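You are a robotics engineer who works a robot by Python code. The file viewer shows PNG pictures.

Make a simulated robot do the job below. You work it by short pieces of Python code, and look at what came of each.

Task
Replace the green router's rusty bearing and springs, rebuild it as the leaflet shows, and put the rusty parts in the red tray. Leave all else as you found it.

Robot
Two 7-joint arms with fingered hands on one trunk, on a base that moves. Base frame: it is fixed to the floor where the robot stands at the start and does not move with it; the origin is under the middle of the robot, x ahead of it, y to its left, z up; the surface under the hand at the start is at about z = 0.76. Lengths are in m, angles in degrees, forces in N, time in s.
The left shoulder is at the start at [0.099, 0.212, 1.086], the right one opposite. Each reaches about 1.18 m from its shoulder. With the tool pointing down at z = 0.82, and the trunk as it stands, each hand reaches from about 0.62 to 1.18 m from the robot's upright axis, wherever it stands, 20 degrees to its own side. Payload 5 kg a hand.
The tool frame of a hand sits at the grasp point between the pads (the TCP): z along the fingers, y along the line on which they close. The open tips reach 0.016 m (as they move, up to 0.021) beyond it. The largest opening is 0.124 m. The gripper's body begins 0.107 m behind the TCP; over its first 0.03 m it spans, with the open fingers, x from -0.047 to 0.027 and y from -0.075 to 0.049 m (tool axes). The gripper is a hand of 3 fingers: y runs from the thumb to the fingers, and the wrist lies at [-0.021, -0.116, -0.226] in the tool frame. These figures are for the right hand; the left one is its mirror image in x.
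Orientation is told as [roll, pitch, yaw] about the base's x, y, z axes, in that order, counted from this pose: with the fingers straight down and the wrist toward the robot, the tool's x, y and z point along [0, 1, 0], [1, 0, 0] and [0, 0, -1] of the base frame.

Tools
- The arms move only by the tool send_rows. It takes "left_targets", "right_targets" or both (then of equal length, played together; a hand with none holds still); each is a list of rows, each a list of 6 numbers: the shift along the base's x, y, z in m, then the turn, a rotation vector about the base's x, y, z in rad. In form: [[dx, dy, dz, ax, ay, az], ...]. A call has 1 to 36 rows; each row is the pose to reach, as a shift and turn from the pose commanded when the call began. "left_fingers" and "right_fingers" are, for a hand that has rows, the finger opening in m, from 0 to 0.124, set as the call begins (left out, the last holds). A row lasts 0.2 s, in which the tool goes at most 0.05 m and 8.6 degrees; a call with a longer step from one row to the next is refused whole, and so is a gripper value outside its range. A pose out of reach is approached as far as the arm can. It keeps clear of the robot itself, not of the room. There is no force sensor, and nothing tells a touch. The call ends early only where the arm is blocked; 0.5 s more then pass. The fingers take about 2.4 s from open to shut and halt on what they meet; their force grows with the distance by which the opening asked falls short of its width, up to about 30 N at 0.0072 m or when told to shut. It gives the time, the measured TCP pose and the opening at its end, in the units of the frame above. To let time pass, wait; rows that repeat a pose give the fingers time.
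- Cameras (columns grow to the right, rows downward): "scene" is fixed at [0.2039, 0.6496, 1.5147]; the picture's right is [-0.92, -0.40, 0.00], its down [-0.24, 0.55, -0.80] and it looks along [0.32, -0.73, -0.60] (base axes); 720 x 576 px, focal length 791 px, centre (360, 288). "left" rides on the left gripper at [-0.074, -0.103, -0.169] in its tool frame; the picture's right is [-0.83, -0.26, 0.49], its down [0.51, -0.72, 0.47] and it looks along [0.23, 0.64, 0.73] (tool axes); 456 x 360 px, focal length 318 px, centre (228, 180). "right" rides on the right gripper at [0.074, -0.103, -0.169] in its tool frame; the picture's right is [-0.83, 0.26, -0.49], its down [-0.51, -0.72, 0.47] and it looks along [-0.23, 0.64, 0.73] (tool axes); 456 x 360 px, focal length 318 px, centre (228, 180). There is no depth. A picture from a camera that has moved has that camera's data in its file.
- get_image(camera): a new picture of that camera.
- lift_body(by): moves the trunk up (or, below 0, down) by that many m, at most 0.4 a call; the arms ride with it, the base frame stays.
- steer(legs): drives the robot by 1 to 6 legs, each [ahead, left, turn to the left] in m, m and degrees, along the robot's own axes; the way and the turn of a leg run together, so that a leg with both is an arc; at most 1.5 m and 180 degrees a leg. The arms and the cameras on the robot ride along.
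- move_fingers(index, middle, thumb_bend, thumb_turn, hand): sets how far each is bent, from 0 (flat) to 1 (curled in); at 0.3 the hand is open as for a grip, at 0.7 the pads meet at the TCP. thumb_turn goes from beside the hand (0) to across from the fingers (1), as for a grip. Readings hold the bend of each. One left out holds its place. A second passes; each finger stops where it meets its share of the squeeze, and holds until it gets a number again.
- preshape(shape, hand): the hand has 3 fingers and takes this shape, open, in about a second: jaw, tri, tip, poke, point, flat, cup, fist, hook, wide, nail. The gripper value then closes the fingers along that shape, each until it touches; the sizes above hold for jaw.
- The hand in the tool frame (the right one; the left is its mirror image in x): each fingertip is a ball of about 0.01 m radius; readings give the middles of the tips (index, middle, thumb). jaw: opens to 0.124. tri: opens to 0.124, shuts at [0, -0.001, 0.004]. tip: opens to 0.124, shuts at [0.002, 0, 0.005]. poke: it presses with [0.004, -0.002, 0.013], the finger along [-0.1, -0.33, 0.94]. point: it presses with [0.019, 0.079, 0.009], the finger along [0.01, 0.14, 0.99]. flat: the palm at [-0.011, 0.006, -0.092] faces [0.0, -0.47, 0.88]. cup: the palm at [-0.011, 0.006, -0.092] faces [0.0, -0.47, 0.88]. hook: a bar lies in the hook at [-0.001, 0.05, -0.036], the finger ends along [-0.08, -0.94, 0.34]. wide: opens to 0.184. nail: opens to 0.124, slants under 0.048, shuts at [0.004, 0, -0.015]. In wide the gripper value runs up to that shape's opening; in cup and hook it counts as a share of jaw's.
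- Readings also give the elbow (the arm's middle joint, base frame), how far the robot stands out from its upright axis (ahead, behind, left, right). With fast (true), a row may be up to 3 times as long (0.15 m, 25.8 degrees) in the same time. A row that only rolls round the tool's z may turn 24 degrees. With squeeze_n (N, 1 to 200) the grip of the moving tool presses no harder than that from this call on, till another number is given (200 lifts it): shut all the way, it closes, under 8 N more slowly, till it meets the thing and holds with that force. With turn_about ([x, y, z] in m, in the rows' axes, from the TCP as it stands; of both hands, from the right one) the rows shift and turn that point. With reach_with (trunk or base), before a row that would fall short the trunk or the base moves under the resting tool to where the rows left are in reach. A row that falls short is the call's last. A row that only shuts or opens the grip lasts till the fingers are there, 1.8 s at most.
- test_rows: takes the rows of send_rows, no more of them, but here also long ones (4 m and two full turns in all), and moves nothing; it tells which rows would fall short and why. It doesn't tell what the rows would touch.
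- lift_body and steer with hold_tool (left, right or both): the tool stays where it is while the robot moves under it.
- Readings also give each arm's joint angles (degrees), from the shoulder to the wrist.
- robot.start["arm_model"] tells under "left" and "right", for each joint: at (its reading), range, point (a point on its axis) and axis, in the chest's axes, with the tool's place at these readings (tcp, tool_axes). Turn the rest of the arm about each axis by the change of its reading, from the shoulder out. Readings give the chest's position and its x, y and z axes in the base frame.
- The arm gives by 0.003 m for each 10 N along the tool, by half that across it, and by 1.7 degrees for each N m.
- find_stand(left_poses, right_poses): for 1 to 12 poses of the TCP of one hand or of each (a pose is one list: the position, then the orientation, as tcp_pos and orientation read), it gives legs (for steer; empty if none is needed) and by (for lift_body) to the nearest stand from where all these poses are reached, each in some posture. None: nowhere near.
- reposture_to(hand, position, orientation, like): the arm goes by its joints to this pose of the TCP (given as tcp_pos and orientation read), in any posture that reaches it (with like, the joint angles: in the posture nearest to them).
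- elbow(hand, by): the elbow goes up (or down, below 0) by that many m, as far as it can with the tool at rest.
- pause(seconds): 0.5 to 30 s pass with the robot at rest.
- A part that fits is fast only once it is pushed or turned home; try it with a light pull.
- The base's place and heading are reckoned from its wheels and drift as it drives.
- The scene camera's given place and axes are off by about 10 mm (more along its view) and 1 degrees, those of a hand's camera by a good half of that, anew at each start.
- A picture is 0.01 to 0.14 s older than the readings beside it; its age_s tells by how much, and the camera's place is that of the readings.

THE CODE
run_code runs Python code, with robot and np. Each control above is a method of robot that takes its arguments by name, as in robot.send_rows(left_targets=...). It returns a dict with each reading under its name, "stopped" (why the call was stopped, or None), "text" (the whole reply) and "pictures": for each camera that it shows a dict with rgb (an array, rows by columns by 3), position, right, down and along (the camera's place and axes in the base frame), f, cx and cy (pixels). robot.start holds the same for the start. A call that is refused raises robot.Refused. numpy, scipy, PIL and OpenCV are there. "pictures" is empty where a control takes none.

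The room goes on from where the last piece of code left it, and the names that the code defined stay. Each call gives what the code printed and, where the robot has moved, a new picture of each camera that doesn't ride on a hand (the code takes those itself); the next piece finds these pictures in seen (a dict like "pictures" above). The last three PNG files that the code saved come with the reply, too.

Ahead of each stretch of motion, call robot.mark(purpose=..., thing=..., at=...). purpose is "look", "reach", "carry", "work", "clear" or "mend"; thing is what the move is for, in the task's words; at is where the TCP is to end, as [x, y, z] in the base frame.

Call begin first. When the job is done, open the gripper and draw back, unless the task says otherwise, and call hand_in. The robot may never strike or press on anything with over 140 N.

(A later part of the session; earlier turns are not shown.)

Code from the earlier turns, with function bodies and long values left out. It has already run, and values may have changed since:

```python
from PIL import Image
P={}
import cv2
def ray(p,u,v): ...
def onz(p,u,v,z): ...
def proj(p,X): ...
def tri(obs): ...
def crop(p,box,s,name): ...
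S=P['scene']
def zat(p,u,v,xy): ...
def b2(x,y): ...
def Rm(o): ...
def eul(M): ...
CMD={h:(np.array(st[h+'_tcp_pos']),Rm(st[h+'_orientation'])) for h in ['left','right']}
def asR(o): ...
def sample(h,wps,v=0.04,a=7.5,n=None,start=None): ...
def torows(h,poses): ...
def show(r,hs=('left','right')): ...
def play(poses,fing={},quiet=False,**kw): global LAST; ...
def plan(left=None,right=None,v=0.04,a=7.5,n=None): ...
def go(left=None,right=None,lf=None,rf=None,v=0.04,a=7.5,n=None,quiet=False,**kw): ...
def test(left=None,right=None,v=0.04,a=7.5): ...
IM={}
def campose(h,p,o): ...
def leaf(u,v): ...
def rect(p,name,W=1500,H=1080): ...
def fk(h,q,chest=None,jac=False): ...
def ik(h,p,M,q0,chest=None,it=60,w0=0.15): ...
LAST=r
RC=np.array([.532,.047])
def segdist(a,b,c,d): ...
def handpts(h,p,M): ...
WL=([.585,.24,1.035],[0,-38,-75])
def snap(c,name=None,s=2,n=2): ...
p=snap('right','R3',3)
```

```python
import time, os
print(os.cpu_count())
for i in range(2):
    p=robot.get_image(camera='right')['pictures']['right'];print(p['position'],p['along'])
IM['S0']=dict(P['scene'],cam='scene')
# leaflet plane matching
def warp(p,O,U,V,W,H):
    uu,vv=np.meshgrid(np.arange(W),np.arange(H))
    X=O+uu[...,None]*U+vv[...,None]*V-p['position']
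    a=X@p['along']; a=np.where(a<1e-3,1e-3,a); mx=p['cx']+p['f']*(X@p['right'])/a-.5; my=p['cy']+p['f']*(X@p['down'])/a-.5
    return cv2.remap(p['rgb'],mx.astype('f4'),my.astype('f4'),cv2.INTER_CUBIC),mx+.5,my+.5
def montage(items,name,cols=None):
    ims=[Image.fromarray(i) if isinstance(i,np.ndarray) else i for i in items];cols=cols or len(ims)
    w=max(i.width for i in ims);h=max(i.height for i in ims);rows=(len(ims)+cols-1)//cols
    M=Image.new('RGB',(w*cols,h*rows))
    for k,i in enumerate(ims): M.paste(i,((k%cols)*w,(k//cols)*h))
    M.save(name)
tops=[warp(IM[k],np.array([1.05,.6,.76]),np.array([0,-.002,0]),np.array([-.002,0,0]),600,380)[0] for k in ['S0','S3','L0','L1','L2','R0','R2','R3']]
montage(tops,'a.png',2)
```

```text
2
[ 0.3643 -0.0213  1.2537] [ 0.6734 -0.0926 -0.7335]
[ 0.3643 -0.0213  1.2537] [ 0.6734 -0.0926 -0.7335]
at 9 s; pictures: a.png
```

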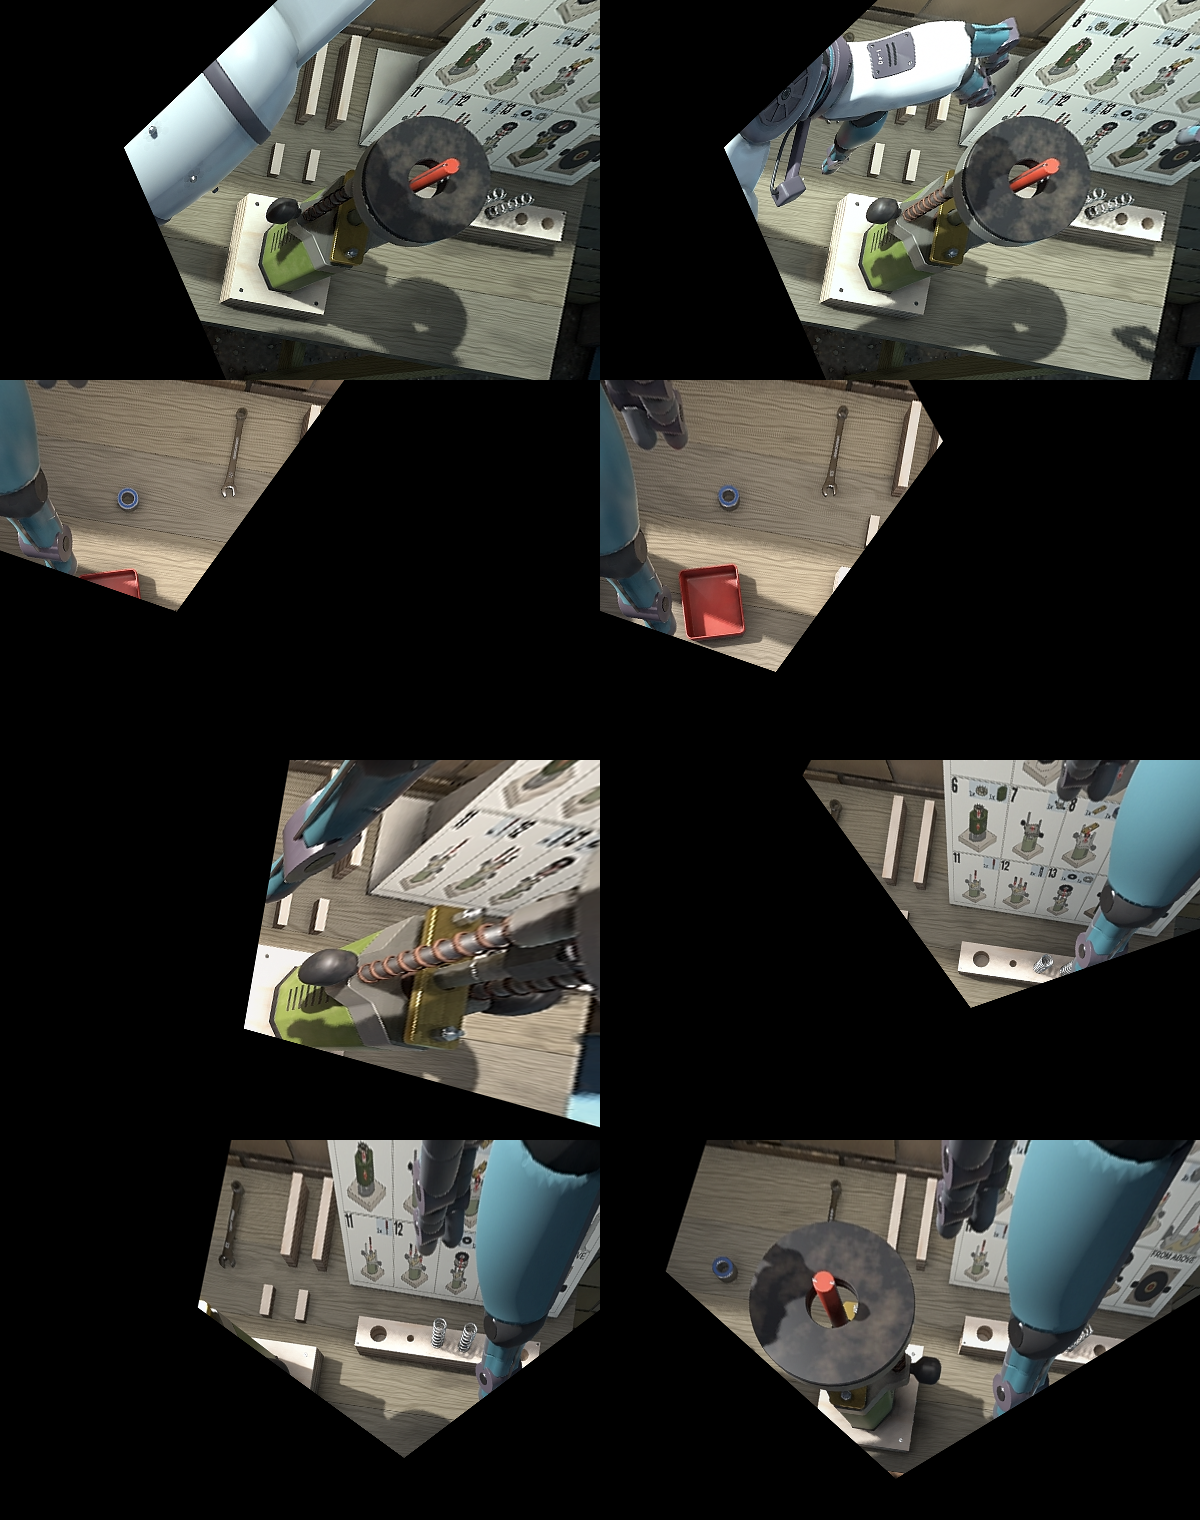

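```python
from scipy.optimize import least_squares
OBS={}
def add(img,s,off=(0,0),w=1.,**pts):
    for k,(x,y) in pts.items(): OBS.setdefault(k,{})[img]=(off[0]+x/s,off[1]+y/s,w)
add('S0',6,(60,240),2,raFL=(262,303),raFR=(316,265),raNR=(781,496),raNL=(730,536),rbNR=(596,632),rbNL=(541,675),s1FL=(821,727),s1FR=(875,684),s1NR=(1069,787),s1NL=(1015,829),s2FL=(598,908),s2FR=(657,858),s2NR=(856,969),s2NL=(797,1017))
add('S0',4,(190,220),2,jFL=(46,885),jNL=(597,1193),jNR=(929,794),scFL=(131,868),scNL=(578,1120),scNR=(848,804),bit=(468,170),nutN=(655,575))
add('S0',2,lTL=(256,262),lBR=(768,402),lTR=(634,86),kFR=(817,419),kNR=(872,436),h5=(795,469),h6=(826,442),lBL=(454,638))
add('R2',3,w=1.5,s2NL=(150,178),s2FL=(258,161),s2FR=(274,182),s2NR=(166,203),s1NL=(232,282),s1FL=(333,257),s1FR=(351,280),s1NR=(250,307),rbNL=(377,172),rbFL=(567,138),rbFR=(582,156),rbNR=(392,193),raNL=(439,254),raNR=(456,276),raFL=(621,204),jFR=(198,390),scFR=(135,370),kNL=(322,497),kFL=(420,457),h1=(426,545),h2=(506,648),ks1=(337,504),ks2=(863,1033),lBL=(479,377),lBR=(955,992),spR=(425,32))
add('R3',3,w=1.5,jNR=(170,987),scNR=(179,918),jFR=(500,686),scFR=(456,682),kFL=(659,704),h1=(680,783),ks1=(615,765),bit=(371,347),nutN=(146,622),raNL=(625,493),raNR=(639,514),raFL=(738,402),raFR=(756,418),rbFL=(690,346),rbFR=(704,363),lBL=(666,600),lBR=(1089,1064),brg=(156,121),spR=(553,258))
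add('L2',3,w=1.5,s1FL=(821,926),s1NL=(908,921),s1NR=(917,891),s1FR=(833,900),s2NL=(874,1026),s2NR=(884,995),scFL=(988,1038),bit=(909,372),nutN=(1207,566),lBL=(836,820),lTR=(722,381))
add('L1',2,rbFL=(791,10),rbNL=(882,111),rbNR=(905,99),s2FL=(865,187),s2FR=(890,177),jFL=(880,318),brg=(532,342),spR=(672,108))
add('L0',2,brg=(583,456),spR=(736,177),rbFL=(877,69),rbFR=(900,59))
add('R0',2,rbNL=(16,243),rbNR=(35,259),rbFL=(170,146),rbFR=(188,160),raNL=(91,293),raNR=(108,311),raFL=(227,191),raFR=(246,204),kFL=(121,491),h1=(142,566),h2=(227,621),lBL=(151,385),lTL=(400,22),lBR=(585,700),spR=(24,76))
add('leaf1',3,lTR=(840,275),lBR=(510,1047))
add('R1',2,lTR=(485,118),lBR=(307,517),kFR=(259,570),kNR=(251,673),h5=(76,579),h6=(192,604),ks2=(250,575))
PRE={'R0','L0','leaf1'}
def cmat(p):
    A=np.array([p['right'],p['down'],p['along']]).T;u,s,vt=np.linalg.svd(A);return u@vt
def rv(v): return cv2.Rodrigues(np.array(v,float))[0]
CAL={c:np.zeros(6) for c in ['scene','left','right']}
MOUNT={'right':np.array([.074,-.103,-.169]),'left':np.array([-.074,-.103,-.169])}
def corr(p,cal=None,dp=None,db=None):
    cal=CAL[p['cam']] if cal is None else cal
    A=cmat(p);o=p['position']+A@cal[:3];A=A@rv(cal[3:])
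    if dp is not None:
        piv=o+A[:,2]*.2;Q=rv(dp[3:]);o=piv+Q@(o-piv)+dp[:3];A=Q@A
    if db is not None:
        Q=rv([0,0,db[2]]);o=Q@o+[db[0],db[1],0];A=Q@A
    q=dict(p);q.update(position=o,right=A[:,0],down=A[:,1],along=A[:,2]);return q
def projN(p,X):
    d=np.asarray(X)-p['position'];a=d@p['along']
    return np.stack([p['cx']+p['f']*(d@p['right'])/a,p['cy']+p['f']*(d@p['down'])/a],-1)
CI={};PT={}
def BA(verbose=True,sp=.0008,sa=.002):
    global DB
    names=[k for k in OBS if len(OBS[k])>=2]
    imgs=sorted({i for k in names for i in OBS[k]}); hi=[i for i in imgs if IM[i]['cam']!='scene']
    ob={i:([j for j,k in enumerate(names) if i in OBS[k]]) for i in imgs}
    uv={i:np.array([OBS[names[j]][i] for j in ob[i]]) for i in imgs}
    X0=np.array([PT[k] if k in PT else tri([(corr(IM[i]),u,v) for i,(u,v,w) in OBS[k].items()])[0] for k in names])
    cams=['scene','left','right'];nc=21+6*len(hi)
    x0=np.r_[np.concatenate([CAL[c] for c in cams]),np.zeros(3+6*len(hi)),X0.ravel()]
    def getc(x,i):
        c=IM[i]['cam'];k=cams.index(c)
        return corr(IM[i],x[6*k:6*k+6],x[21+6*hi.index(i):27+6*hi.index(i)] if i in hi else None,x[18:21] if i in PRE else None)
    sig=np.r_[[.01,.01,.015],[.015]*3,([.005]*3+[.009]*3)*2,[.003,.003,.005],([sp]*3+[sa]*3)*len(hi)]
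    def f(x):
        X=x[nc:].reshape(-1,3);out=[]
        for i in imgs:
            e=(projN(getc(x,i),X[ob[i]])-uv[i][:,:2])*uv[i][:,2:]
            n=np.linalg.norm(e,axis=1,keepdims=True)+1e-9
            out.append((e/n*np.sqrt(4*np.log1p(n**2/4))).ravel())
        return np.r_[np.concatenate(out),x[:nc]/sig]
    x=x0.copy();lam=1e-3;r0=f(x)
    for it in range(25):
        J=np.zeros((len(r0),len(x)))
        for j in range(nc):
            d=np.zeros(len(x));d[j]=1e-6;J[:,j]=(f(x+d)-r0)/1e-6
        rowpt=np.concatenate([np.repeat(ob[i],2) for i in imgs])
        for a in range(3):
            d=np.zeros(len(x));d[nc+a::3]=1e-6;col=(f(x+d)-r0)/1e-6
            J[np.arange(len(rowpt)),nc+3*rowpt+a]=col[:len(rowpt)]
        H=J.T@J;g=J.T@r0
        while True:
            dx=-np.linalg.solve(H+lam*np.diag(np.diag(H))*1e-3+1e-6*np.eye(len(x)),g);r1=f(x+dx)
            if r1@r1<r0@r0 or lam>1e6: break
            lam*=8
        imp=r0@r0-r1@r1
        if imp>0: x=x+dx;r0=r1;lam/=5
        if imp<1e-2: break
    sd=np.sqrt(np.diag(np.linalg.inv(H+1e-6*np.eye(len(x)))))
    for k,c in enumerate(cams):
        CAL[c]=x[6*k:6*k+6].copy()
        print(c,(CAL[c][:3]*1e3).round(1),np.degrees(CAL[c][3:]).round(2),'+-',(sd[6*k:6*k+3]*1e3).round(1),np.degrees(sd[6*k+3:6*k+6]).round(2))
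    DB=x[18:21];print('base',DB)
    X=x[nc:].reshape(-1,3)
    for j,k in enumerate(names): PT[k]=X[j].copy()
    for i in imgs:
        CI[i]=getc(x,i);e=np.linalg.norm(projN(CI[i],X[ob[i]])-uv[i][:,:2],axis=1)
        if verbose: print(i,len(e),'med',np.median(e).round(2),[(names[j],round(float(ee),1)) for j,ee in zip(ob[i],e) if ee>1.5][:6],(x[21+6*hi.index(i):24+6*hi.index(i)]*1e3).round(1) if i in hi else '',np.degrees(x[24+6*hi.index(i):27+6*hi.index(i)]).round(2) if i in hi else '')
BA()
for k in PT: print(k,PT[k])
```

```text
scene [-5.8 -8.2 15.8] [-0.49 -0.48 -0.98] +- [3.7 3.8 4.2] [0.18 0.19 0.22]
left [ 0.5  6.7 -4.3] [-0.47  0.37 -0.42] +- [3.1 2.7 2. ] [0.24 0.24 0.18]
right [-4.2  1.6 -5.8] [0.07 1.19 0.59] +- [2.3 3.3 2.3] [0.2  0.21 0.2 ]
base [ 0.0007 -0.0001 -0.0021]
L0 4 med 0.29 [] [-0.3  0.1 -0.2] [ 0.03  0.04 -0.02]
L1 8 med 0.35 [] [ 0.1 -0.1  0.2] [-0.03 -0.04 -0.  ]
L2 11 med 0.42 [('s1NL', 1.6)] [ 0.1  0.  -0. ] [-0.    0.04  0.02]
R0 15 med 0.46 [('rbNR', 2.1)] [ 0.2 -0.2  0.4] [ 0.   -0.04 -0.05]
R1 7 med 0.27 [] [-0.   0.2  0.2] [-0.   -0.01  0.  ]
R2 25 med 0.24 [] [ 0.  -0.1 -0.2] [-0.    0.02 -0.01]
R3 19 med 0.2 [] [-0.3  0.1 -0.1] [-0.06 -0.04  0.03]
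S0 28 med 0.17 []  
leaf1 2 med 0.65 [] [ 0.1  0.1 -0.3] [ 0.03 -0.   -0.01]
raFL [ 0.9561 -0.063   0.7844]
raFR [ 0.954  -0.0814  0.7846]
raNR [ 0.7938 -0.054   0.7853]
raNL [ 0.7981 -0.0378  0.7847]
rbNR [0.8038 0.0055 0.7865]
rbNL [0.8077 0.0214 0.785 ]
s1FL [ 0.7526 -0.0052  0.7687]
s1FR [ 0.7485 -0.0221  0.7699]
s1NR [ 0.6901 -0.0117  0.7695]
s1NL [0.6943 0.0048 0.7683]
s2FL [0.7643 0.064  0.7682]
s2FR [0.76   0.0476 0.7704]
s2NR [0.7009 0.0573 0.7699]
s2NL [0.705  0.0739 0.7689]
jFL [0.652  0.1294 0.7904]
jNR [ 0.4259 -0.0178  0.7905]
scFL [0.6334 0.112  0.7894]
scNR [ 0.4467 -0.0024  0.7914]
bit [0.5394 0.0552 1.0396]
nutN [0.4816 0.0643 0.9291]
lTL [ 0.9137 -0.131   1.0255]
lBR [ 0.6949 -0.5204  0.7616]
lTR [ 0.8361 -0.5409  1.0252]
kFR [ 0.626  -0.4667  0.7913]
kNR [ 0.5706 -0.4578  0.7922]
h5 [ 0.6104 -0.382   0.7929]
h6 [ 0.6025 -0.4312  0.793 ]
lBL [ 0.7659 -0.1044  0.7669]
rbFL [ 0.9656 -0.0046  0.786 ]
rbFR [ 0.9633 -0.0214  0.785 ]
jFR [ 0.6224 -0.0492  0.7927]
scFR [ 0.6075 -0.0294  0.7939]
kFL [ 0.6793 -0.13    0.7933]
h1 [ 0.6454 -0.1643  0.794 ]
h2 [ 0.6366 -0.2234  0.7925]
ks1 [ 0.6275 -0.1261  0.7956]
ks2 [ 0.621  -0.4603  0.7935]
spR [0.9631 0.1205 0.7665]
brg [0.7938 0.3413 0.775 ]
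at 9 s; pictures: none, as the robot has not moved
```

```python
def cam(k): return CI[k] if k in CI else corr(IM[k],db=DB if k in PRE else None)
def gray(a): return cv2.cvtColor(a,cv2.COLOR_RGB2GRAY).astype('f4')
def hp(g,s1,s2):
    g=np.log(g+15); return cv2.GaussianBlur(g,(0,0),s1)-cv2.GaussianBlur(g,(0,0),s2)
def planematch(tag,O,U,V,W,H,imgs,half=18,step=30,srch=6,thr=.8,s1=1.,s2=5,curv=.012,w=2.5):
    Wp={}
    for k in imgs:
        im,mx,my=warp(cam(k),O,U,V,W,H);h_,w_=IM[k]['rgb'].shape[:2]
        ok=(mx>2)&(mx<w_-2)&(my>2)&(my<h_-2)
        Jx=np.gradient(mx);Jy=np.gradient(my);res=np.abs(Jx[0]*Jy[1]-Jx[1]*Jy[0])
        Wp[k]=(hp(gray(im),s1,s2),mx,my,ok,res)
    cnt={k:0 for k in imgs};m=half+srch
    for k in [k for k in OBS if k.startswith(tag+'_')]: OBS.pop(k);PT.pop(k,None)
    for y in range(m,H-m,step):
        for x in range(m,W-m,step):
            ks=[k for k in imgs if Wp[k][3][y-m:y+m+1,x-m:x+m+1].all()]
            ks.sort(key=lambda k:-Wp[k][4][y,x]);best={}
            for ref in ks[:4]:
                T=Wp[ref][0][y-half:y+half+1,x-half:x+half+1]
                if T.std()<.008: continue
                got={ref:(x,y)}
                for k in ks:
                    if k==ref: continue
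                    c=cv2.matchTemplate(Wp[k][0][y-m:y+m+1,x-m:x+m+1],T,cv2.TM_CCOEFF_NORMED)
                    j,i=np.unravel_index(c.argmax(),c.shape)
                    if c[j,i]<thr or min(i,j)==0 or max(i,j)==2*srch: continue
                    g=np.array([c[j,i+1]-c[j,i-1],c[j+1,i]-c[j-1,i]])/2
                    hxy=(c[j+1,i+1]+c[j-1,i-1]-c[j+1,i-1]-c[j-1,i+1])/4
                    Hh=np.array([[c[j,i+1]+c[j,i-1]-2*c[j,i],hxy],[hxy,c[j+1,i]+c[j-1,i]-2*c[j,i]]])
                    if np.linalg.eigvalsh(-Hh)[0]<curv: continue
                    d=-np.linalg.solve(Hh,g)
                    if np.abs(d).max()>1: continue
                    got[k]=(x+i-srch+d[0],y+j-srch+d[1])
                if len(got)>len(best): best=got
            if len(best)>=2:
                nm=f'{tag}_{x}_{y}';OBS[nm]={}
                for k,(a,b) in best.items():
                    u,v=projN(cam(k),O+a*U+b*V);OBS[nm][k]=(u,v,w);cnt[k]+=1
                PT[nm]=O+x*U+y*V
    print(tag,cnt)
def planes(imgs):
    Lp=np.array([PT[k] for k in PT if k.startswith('lf_') and k in OBS]+[PT[k] for k in ['lBL','lBR','lTL','lTR']])
    c=Lp.mean(0);n=np.linalg.svd(Lp-c)[2][2]
    U=np.cross(n,[0,0,1]);U/=np.linalg.norm(U);U*=np.sign(-U[1]);V=np.cross(n,U);V*=np.sign(-V[2])
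    O=PT['lTL']-n*((PT['lTL']-c)@n)
    planematch('lf',O,U*.001,V*.001,420,300,imgs,half=18,step=32,s1=1.5,s2=6,curv=.008)
    planematch('tb',np.array([1.05,.6,ZT]),np.array([0,-.0015,0]),np.array([-.0015,0,0]),800,500,imgs,half=22,step=36,thr=.7,s1=.9,s2=3,srch=4,curv=.015,w=1.5)
ZT=.761
allim=['S0','L0','L1','L2','R0','R1','R2','R3','leaf1']
planes(allim);BA()
print(np.median([PT[k][2] for k in OBS if k.startswith('tb_')]))
```

```text
lf {'S0': 81, 'L0': 0, 'L1': 0, 'L2': 59, 'R0': 47, 'R1': 37, 'R2': 30, 'R3': 14, 'leaf1': 36}
tb {'S0': 8, 'L0': 16, 'L1': 18, 'L2': 6, 'R0': 3, 'R1': 0, 'R2': 7, 'R3': 5, 'leaf1': 0}
scene [-7.6 -6.9 15.8] [-0.43 -0.4  -1.09] +- [2.9 2.9 3. ] [0.12 0.14 0.17]
left [ 0.8  6.5 -3.1] [-0.58  0.35 -0.49] +- [2.9 2.2 1.7] [0.18 0.18 0.15]
right [-4.7  0.5 -5.4] [0.01 1.16 0.51] +- [1.5 2.8 2. ] [0.14 0.15 0.16]
base [ 0.0001  0.0004 -0.0024]
L0 20 med 0.23 [] [-0.2  0.4 -0.1] [ 0.04  0.03 -0.04]
L1 26 med 0.27 [('tb_134_62', 1.9), ('tb_134_98', 1.6)] [ 0.1 -0.5  0.2] [-0.04 -0.04 -0.01]
L2 76 med 0.06 [('s1NL', 1.7)] [ 0.1 -0.  -0.1] [0.01 0.06 0.04]
R0 65 med 0.05 [('rbNR', 2.4), ('rbNL', 1.6)] [ 0.  -0.2  0.5] [-0.03 -0.04 -0.04]
R1 44 med 0.04 [] [-0.1  0.3  0.3] [ 0.03 -0.04 -0.  ]
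R2 62 med 0.09 [('tb_566_206', 2.5)] [ 0.1 -0.  -0.1] [ 0.01  0.02 -0.01]
R3 38 med 0.13 [] [-0.2  0.2 -0.1] [-0.07 -0.01  0.05]
S0 117 med 0.07 []  
leaf1 38 med 0.04 [] [ 0.2 -0.2 -0.5] [ 0.03 -0.   -0.02]
0.7605409027355606
at 9 s; pictures: none, as the robot has not moved
```

```python
from scipy.ndimage import map_coordinates,gaussian_filter
def circ(c,r,a0=0,a1=360,n=60,M=np.eye(3)):
    t=np.radians(np.linspace(a0,a1,n));return np.array(c,float)+(np.c_[np.cos(t),np.sin(t),0*t]*r)@M.T
def silh(p,c,r,z0,z1,n=12):
    d=np.array(c[:2])-p['position'][:2];D=np.linalg.norm(d);d/=D;t=np.array([-d[1],d[0]]);s=r/D;out=[]
    for sg in (1,-1):
        xy=np.array(c[:2])+sg*t*r*np.sqrt(1-s*s)-d*r*s
        out.append(np.c_[np.tile(xy,(n,1)),np.linspace(z0,z1,n)])
    return out
def nearang(p,c):
    d=p['position'][:2]-np.array(c[:2]);return np.degrees(np.arctan2(d[1],d[0]))
def cyl(p,c,r,z0,z1):
    a=nearang(p,c);return [circ([c[0],c[1],z1],r),circ([c[0],c[1],z0],r,a-90,a+90)]+silh(p,c,r,z0,z1)
def over(p,curves,box=None,s=5,ctr=None,half=60,cols=None,gam=1,pts=None):
    if box is None:
        u,v=projN(p,ctr);hx,hy=(half,half) if np.isscalar(half) else half;box=(int(u-hx),int(v-hy),int(u+hx),int(v+hy))
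    im=Image.fromarray(p['rgb']).crop(box);im=np.array(im.resize((im.width*s,im.height*s),Image.BICUBIC))
    if gam!=1: im=(255*(im/255.)**gam).astype(np.uint8)
    C=[(255,0,0),(0,255,0),(0,255,255),(255,255,0),(255,0,255)]
    for k,c in enumerate(curves):
        uv=(projN(p,np.array(c))-box[:2])*s-.5
        cv2.polylines(im,[np.clip(uv*16,-1e6,1e6).astype(np.int32)],False,C[cols[k] if cols else 0],1,cv2.LINE_AA,4)
    return im
def edgefit(x0,fn,ps,rng=(4,3,2,1.5),sig=None,minmag=3,verbose=True):
    x=np.array(x0,float);x0=x.copy()
    G=[np.stack([gaussian_filter(np.sqrt(p['rgb'][...,c].astype(float))*16,.6) for c in range(3)]) for p in ps]
    for r in rng:
        T=[]
        for p,g in zip(ps,G):
            cs=fn(x,p)
            if not len(cs): T.append(None);continue
            uv=[projN(p,c) for c in cs];tn=np.concatenate([np.gradient(u,axis=0) for u in uv]);uv=np.concatenate(uv)
            n=np.c_[-tn[:,1],tn[:,0]];n/=np.linalg.norm(n,axis=1,keepdims=True)+1e-12
            s=np.arange(-r-.5,r+.51,.1);Q=uv[:,None]+n[:,None]*s[None,:,None]-.5
            I=np.stack([map_coordinates(g[c],[Q[...,1],Q[...,0]],order=1,mode='nearest') for c in range(3)])
            D=np.linalg.norm(I[...,10:]-I[...,:-10],axis=0);ss=s[5:-5]
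            j=D.argmax(1);mag=D.max(1);ok=(mag>minmag)&(j>0)&(j<len(ss)-1)&(uv[:,0]>2)&(uv[:,1]>2)&(uv[:,0]<g.shape[2]-2)&(uv[:,1]<g.shape[1]-2)
            T.append((uv+n*ss[j][:,None],n,ok))
        def f(x,pr=True):
            e=[((projN(p,np.concatenate(fn(x,p)))-t[0])*t[1]).sum(1)[t[2]] for p,t in zip(ps,T) if t is not None]
            if not pr: return e
            return np.r_[np.concatenate(e),(x-x0)/np.array(sig)*.3] if sig is not None else np.concatenate(e)
        x=least_squares(f,x,loss='cauchy',f_scale=.4,x_scale=1e-3).x
    if verbose: print('fit',x.round(4),[(len(e),np.median(np.abs(e)).round(2)) for e in f(x,False)])
    return x
ps=[cam('S0'),cam('L2'),cam('R3')]
def fn(x,p):
    a=nearang(p,x);return [circ(x[:3],x[3],a+95,a+265,80),circ(x[:3],x[4],a-70,a+70,20)]
xd=edgefit([.538,.055,1.014,.078,.022],fn,ps,rng=(6,5,4,3,2,1.5))
TA=np.radians(-10.3);EA=np.array([np.cos(TA),np.sin(TA),0]);EB=np.array([-np.sin(TA),np.cos(TA),0]);EZ=np.array([0,0,1.])
C0=np.r_[xd[:2],0]
def cv_(p): return [circ(xd[:3],xd[3]),circ(xd[:3],xd[4]),circ(xd[:3]-[0,0,.004],xd[3]),circ(xd[:3]-[0,0,.016],xd[3])]+cyl(p,C0,.009,1.0,1.04)
montage([over(p,cv_(p),ctr=[.538,.055,.97],half=110,s=4) for p in ps],'a.png',2)
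crop(IM['L2'],(270,130,450,290),8,'b.png')
```

```text
fit [0.5394 0.0559 1.016  0.0802 0.0258] [(95, np.float64(0.48)), (90, np.float64(0.3)), (96, np.float64(0.25))]
at 9 s; pictures: a.png, b.png
```

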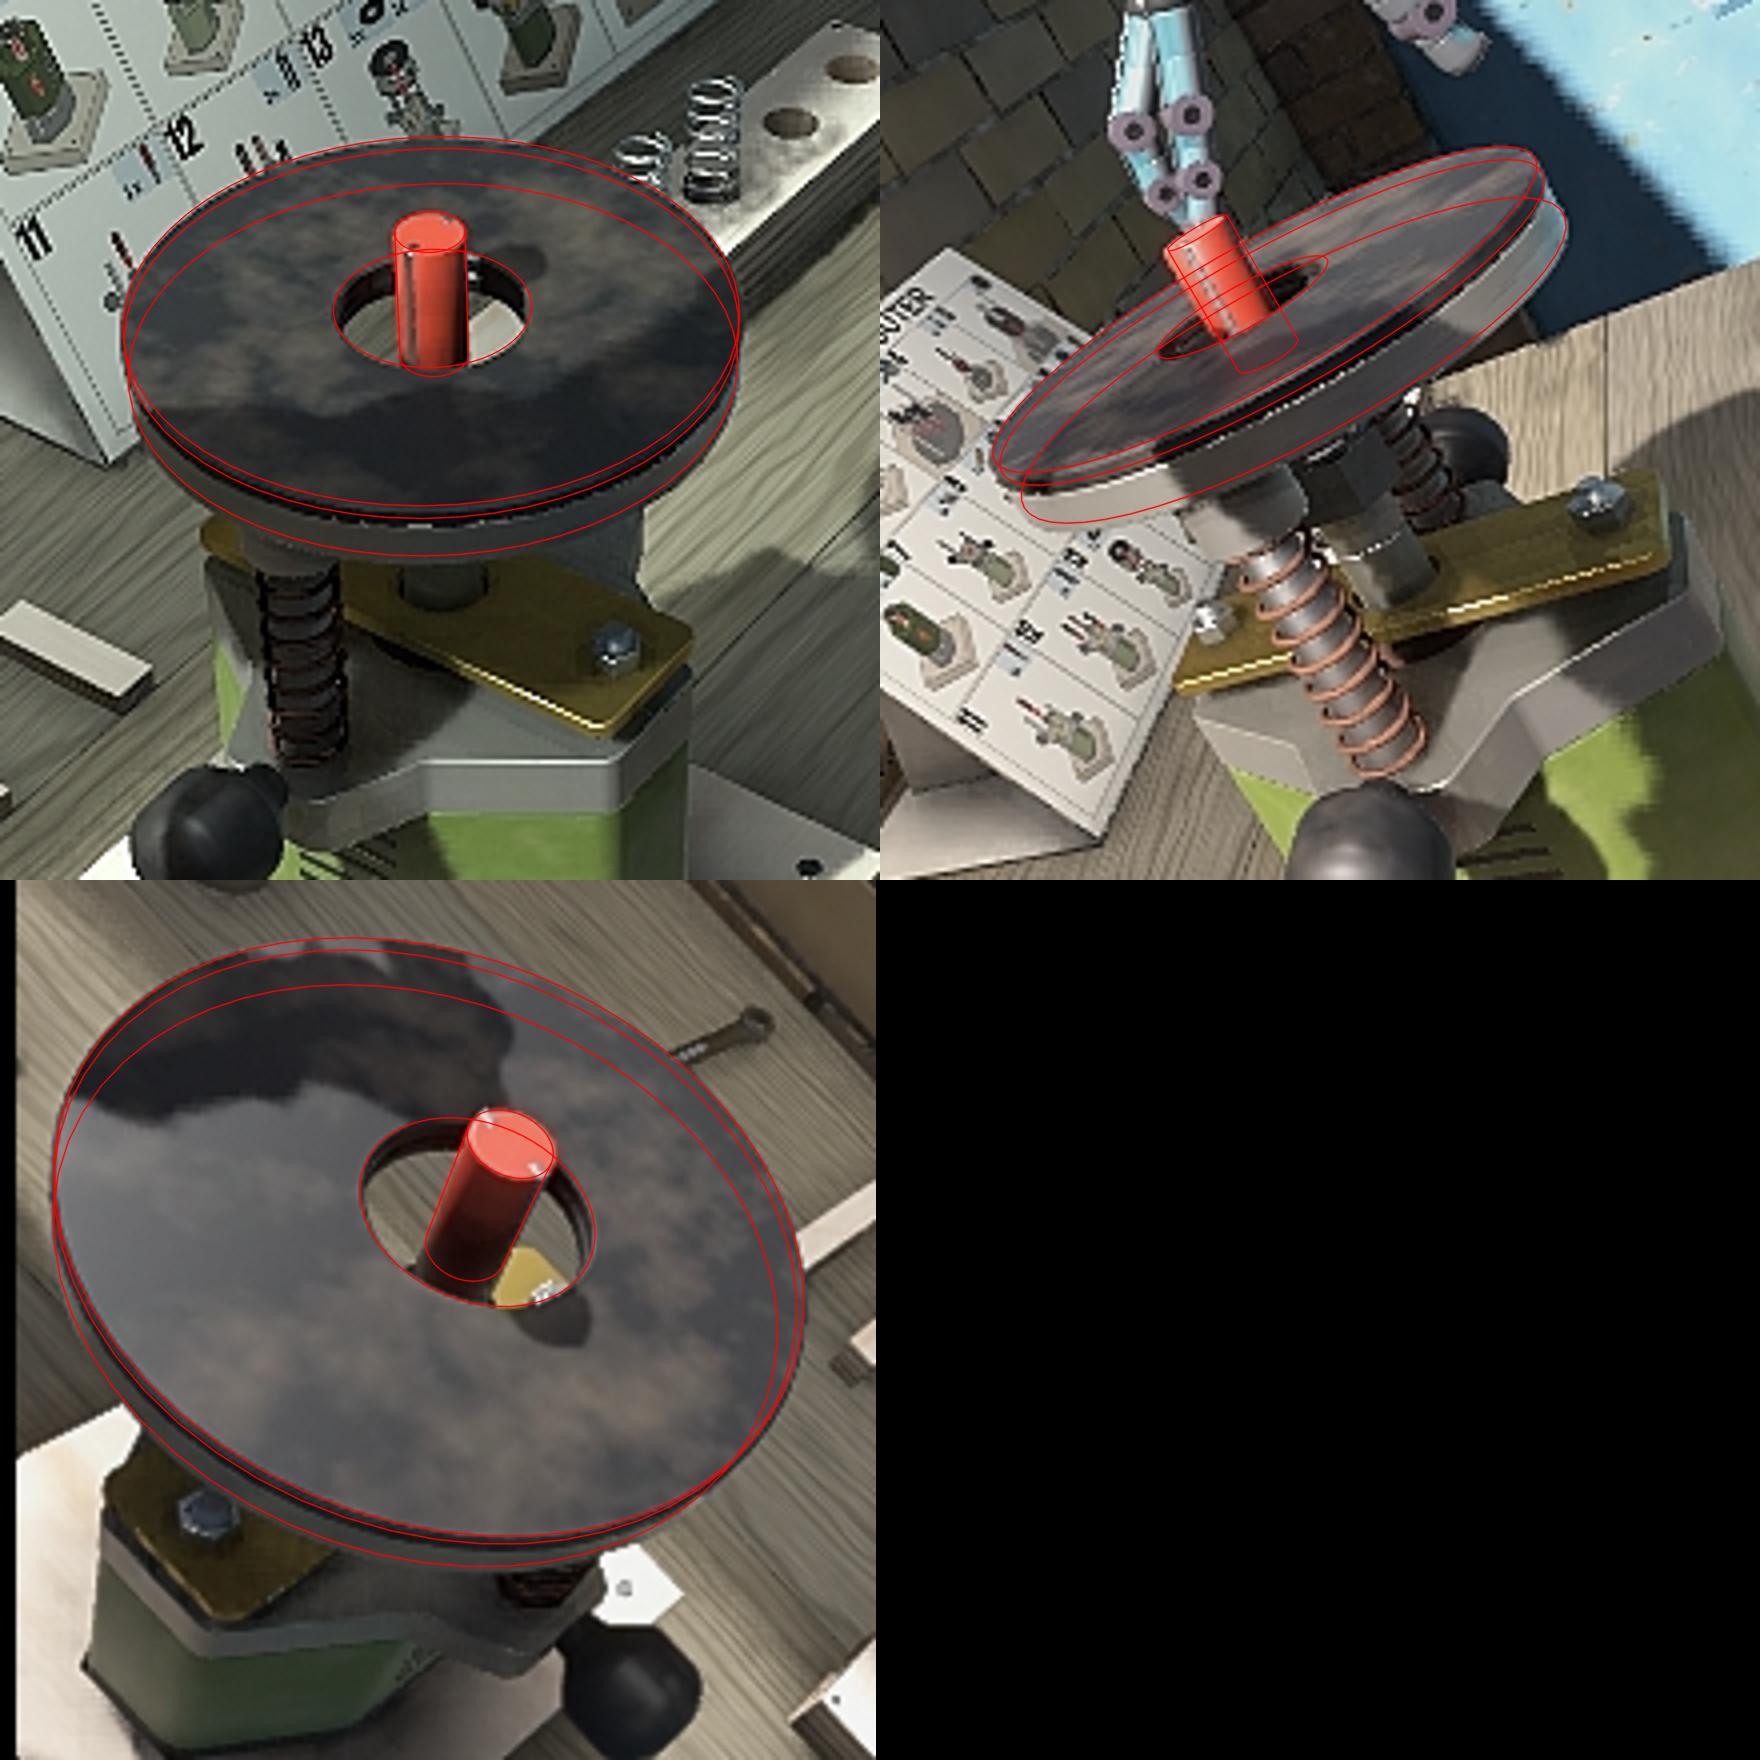

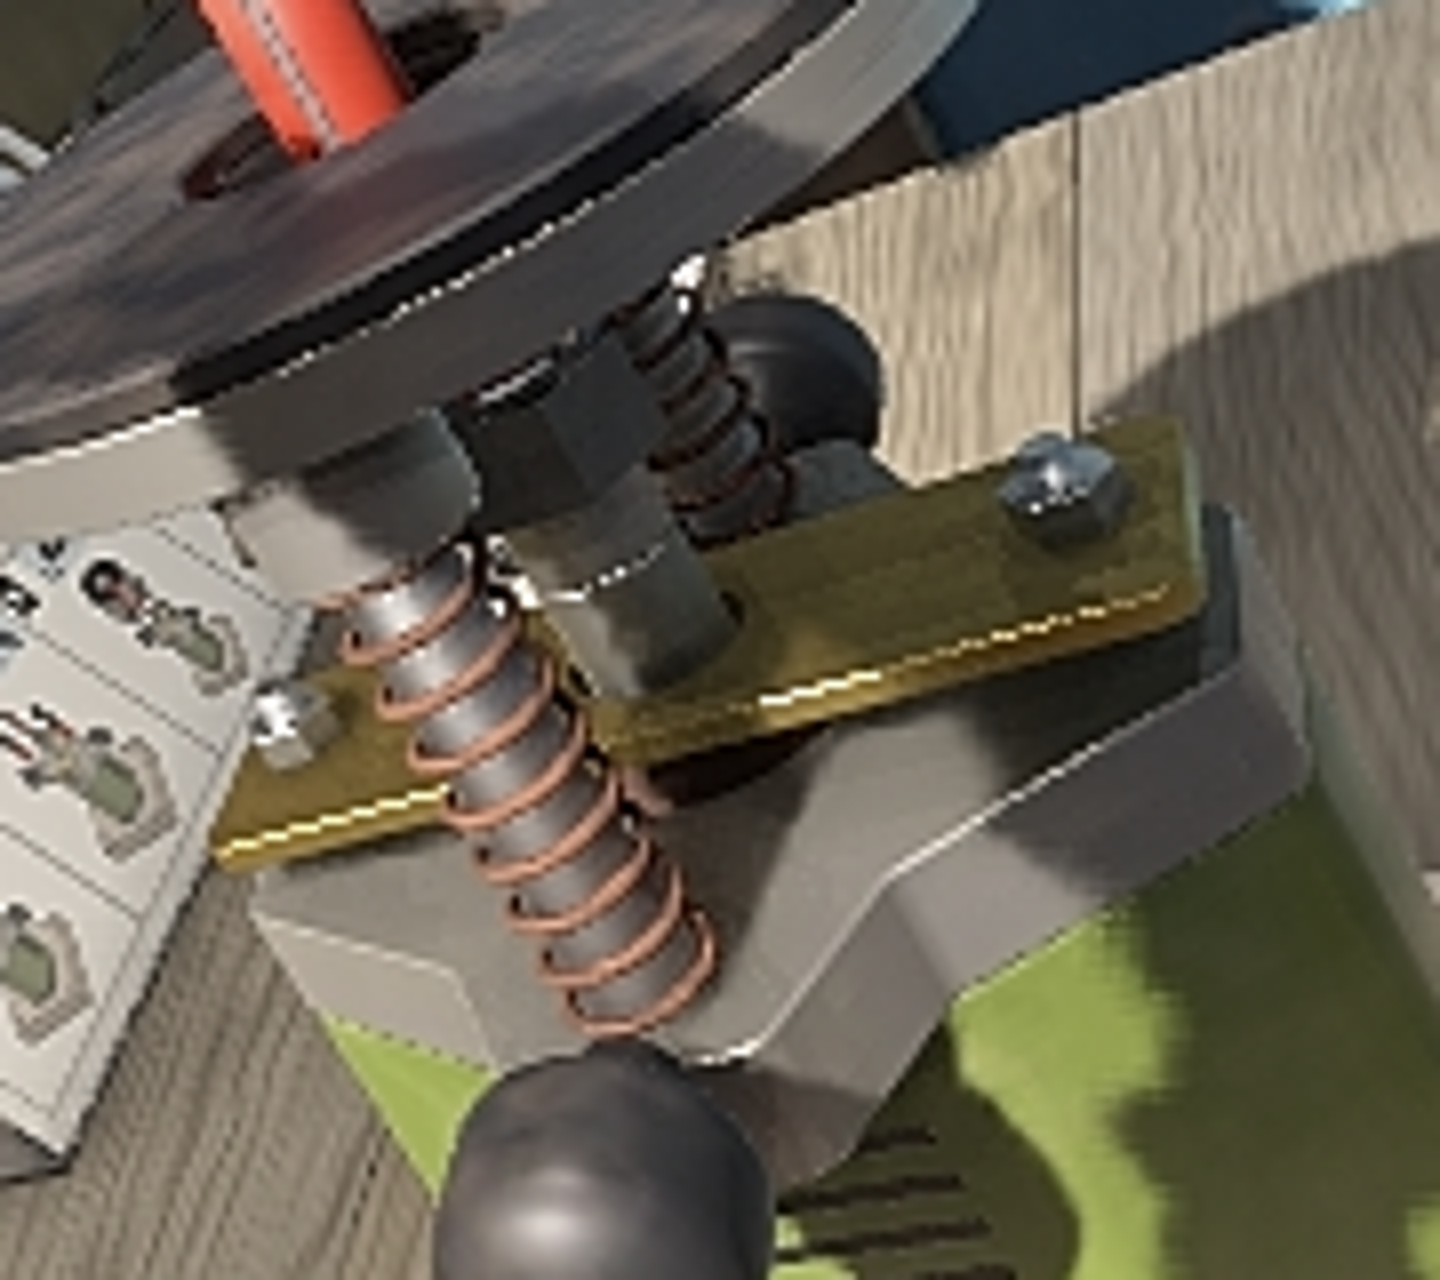

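```python
robot.mark(purpose='reach',thing="router's base",at=[.539,.056,1.0])
r=robot.preshape(shape='wide',hand='right');LAST=r
print(r['right_fingertips'],r['right_gripper_width'],r['right_bend'])
YB=-10.3
r=go(right=[([.525,.03,1.075],[0,0,-5]),([.5394,.058,1.04],[0,0,YB],.025)],rf=.184)
print(r['right_fingertips'])
def tips(r,h): return np.array(r[h+'_tcp_pos'])+np.array(r[h+'_fingertips'])@Rm(r[h+'_orientation']).T
def ball(p,c,rad):
    d=np.array(c)-p['position'];d/=np.linalg.norm(d);u=np.cross(d,[0,0,1]);u/=np.linalg.norm(u);return circ(c,rad,M=np.array([u,np.cross(d,u),d]).T,n=30)
def snapall(tag,cs=('scene','left','right')):
    out=[]
    for c in cs:
        k=c[0].upper()+str(tag);snap(c,k,0,n=3);IM[k]['last']={a:b for a,b in LAST.items() if a not in('pictures','text')};out.append(cam(k))
    return out
ps=snapall(4);T=tips(r,'right');print(T)
montage([over(ps[0],[ball(ps[0],t,.01) for t in T],box=(170,120,430,380),s=3),over(ps[1],[ball(ps[1],t,.01) for t in T],box=(196,0,456,260),s=3),over(ps[2],[ball(ps[2],t,.01) for t in T]+[circ(xd[:3],xd[3])],box=(0,0,456,360),s=2)],'a.png',2)
```

```text
[[0.0091, 0.0999, -0.0179], [-0.016, 0.1006, -0.0166], [0.0012, -0.1029, -0.0182]] 0.1825 [0.15, 0.17, 0.0, 1.0]
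t 11.5 stopped: None
right [0.5405, 0.0578, 1.0415] [-0.1, 0.1, -10.4] w 0.1837 q [144.0, 25.1, -84.5, 115.6, -106.7, 101.1, -82.8] err [ 1.1 -0.2  1.5]
[[0.0092, 0.1009, -0.0188], [-0.0154, 0.1019, -0.0184], [-0.0008, -0.1025, -0.02]]
[[0.6414 0.0487 1.0601]
 [0.638  0.0243 1.0597]
 [0.4396 0.0755 1.0617]]
at 12 s; pictures: scene, a.png
```

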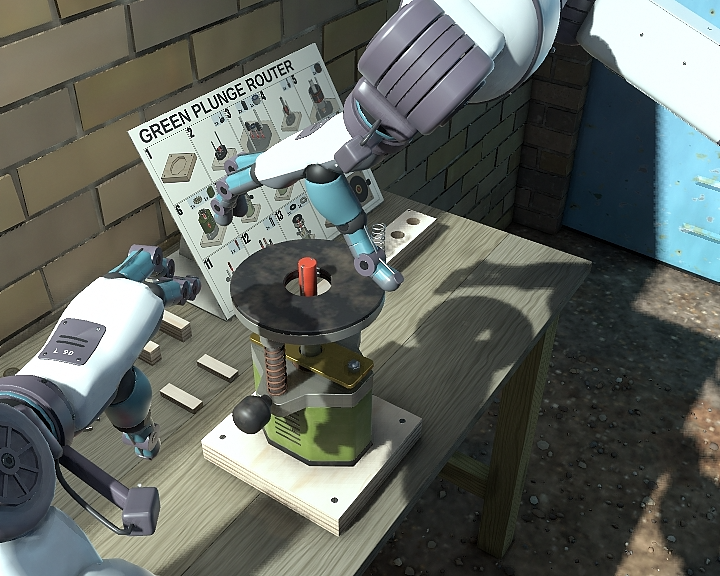

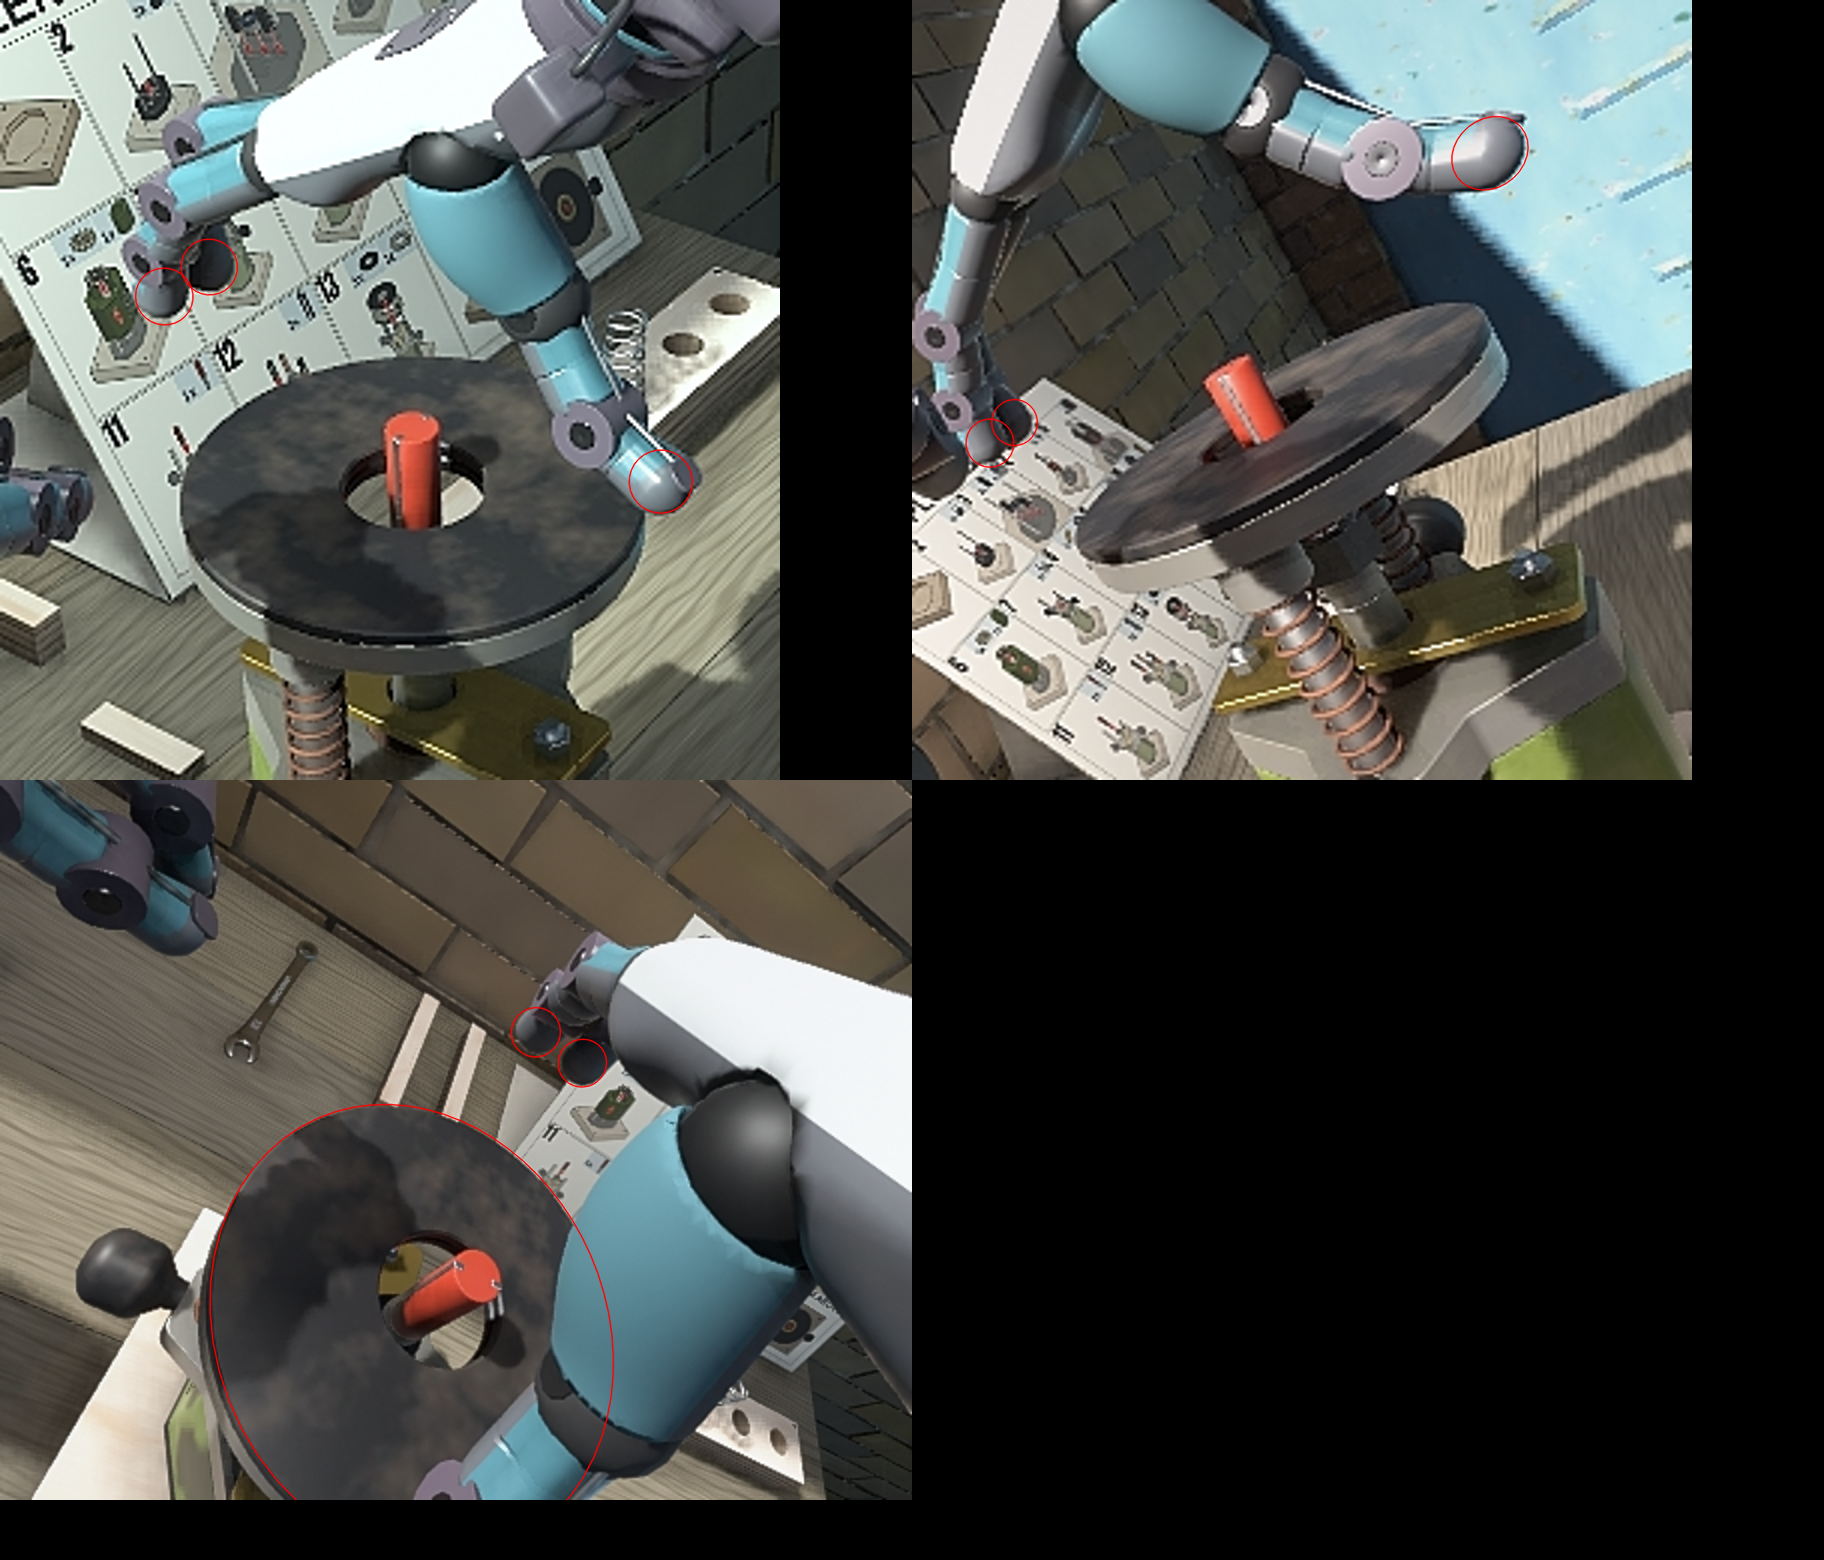

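```python
def totool(X,pose): return (np.array(X)-pose[0])@pose[1]
pose=IM['R4']['read']
for n,a,b in [('thumb IP',(583,437),(1383,160)),('index DIP',(135,262),(950,411)),('index PIP',(160,211),(935,336)),('thumb tip',(661,482),(1490,152))]:
    X,e=tri([(cam('S4'),170+a[0]/3,120+a[1]/3),(cam('L4'),196+(b[0]-912)/3,b[1]/3)]);print(n,totool(X,pose),e)
def onplane(p,u,v,P0,n):
    o,d=ray(p,u,v);return o+d*((np.array(P0)-o)@n)/(d@n)
pose=IM['R3']['read']
im=over(cam('S3'),[],box=(320,20,520,220),s=6);Image.fromarray(im).save('a.png')
pose2=(np.array([.5299,-.2716,.9986]),Rm([0,0,18]))
for n,(u,v),x in [('thumb IP',(1080,203),.011),('idx DIP',(909,330),.019),('idx PIP',(902,282),.021)]:
    print('jaw',n,totool(onplane(cam('L2'),u/3,v/3,pose2[0]+pose2[1][:,0]*x,pose2[1][:,0]),pose2))
```

```text
thumb IP [ 0.0106 -0.0796 -0.0349] [array([-0.5, -0.4]), array([ 0.8, -0. ])]
index DIP [ 0.0218  0.0998 -0.0396] [array([0.3, 0.1]), array([-0.2,  0.1])]
index PIP [ 0.0245  0.083  -0.067 ] [array([-0.3, -0.1]), array([ 0.3, -0.1])]
thumb tip [-0.0002 -0.1029 -0.0204] [array([-0., -0.]), array([0., 0.])]
jaw thumb IP [ 0.011  -0.0638 -0.0254]
jaw idx DIP [ 0.019   0.0664 -0.0151]
jaw idx PIP [ 0.021   0.0557 -0.0443]
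at 12 s; pictures: a.png
```

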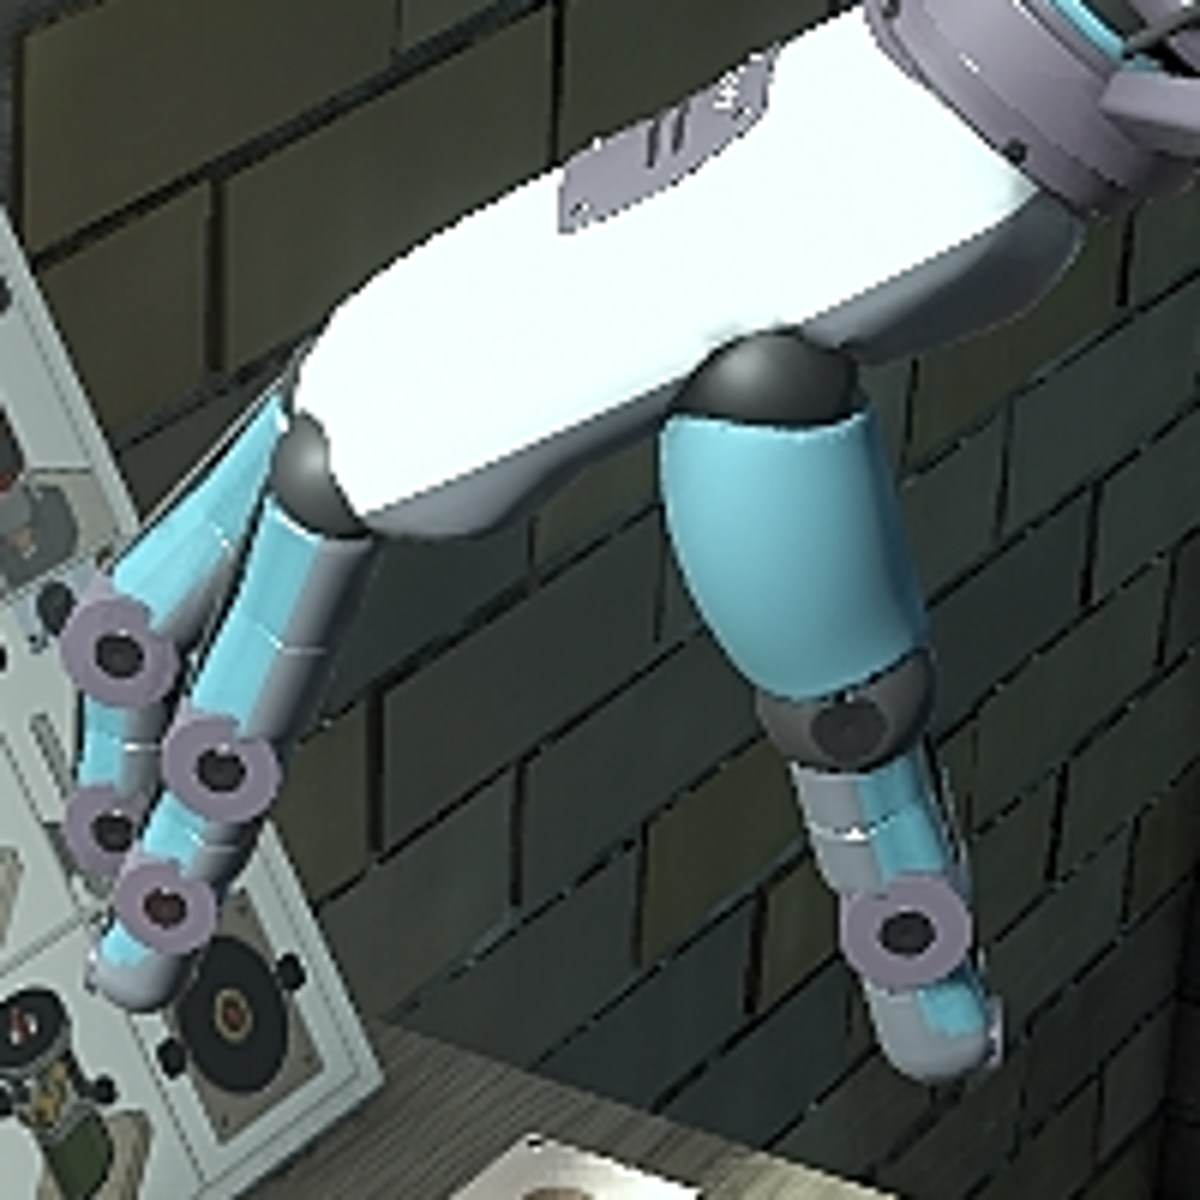

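```python
OFF={'right':np.array([.0008,-.001,0]),'left':np.zeros(3)}
def Z(z): return np.array([0,0,z])
gB=C0-0.0115*EA+0.0015*EB+Z(1.001)-OFF['right']; oB=[0,6.4,YB]
robot.mark(purpose='reach',thing="router's base",at=list(gB))
r=go(right=[(gB+Z(.022)+.004*EA,oB,.015),(gB+Z(.008)+.002*EA,oB,.012),(gB,oB,.008)])
def grip(h,w,n=2,**kw):
    r=play({h:[CMD[h]]*n},{h:w},quiet=True,**kw)
    print(h,'t',r['clock'],'w',r[h+'_gripper_width'],'tips',r[h+'_fingertips'],'err',((np.array(r[h+'_tcp_pos'])-CMD[h][0])*1e3).round(1),r[h+'_orientation'],r['stopped']);return r
print(tips(r,'right'))
r=grip('right',.14,n=4,squeeze_n=200)
ps=snapall(5);T=tips(r,'right');print(T,np.linalg.norm(T[:,:2]-C0[:2],axis=1))
montage([over(ps[0],[],box=(190,160,430,380),s=4),over(ps[1],[],box=(216,40,456,260),s=4)],'a.png',2)
```

```text
t 12.8 stopped: None
right [0.5273, 0.0602, 1.0009] [-0.1, 6.4, -10.3] w 0.1837 q [140.5, 25.5, -84.7, 115.8, -104.1, 100.0, -82.2] err [-0.3 -0.2 -0.1]
[[0.6297 0.051  1.0083]
 [0.6262 0.0266 1.0079]
 [0.4291 0.0773 1.0322]]
right t 15.3 w 0.1636 tips [[0.0076, 0.0901, -0.0111], [-0.0161, 0.0907, -0.0114], [0.0021, -0.0759, -0.003]] err [ 2.1 -1.8  3.1] [0.1, 6.1, -10.7] None
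[[0.6203 0.0492 1.0056]
 [0.6165 0.0258 1.0058]
 [0.4562 0.0746 1.0152]] [0.0811 0.0827 0.0853]
at 15 s; pictures: scene, a.png
```

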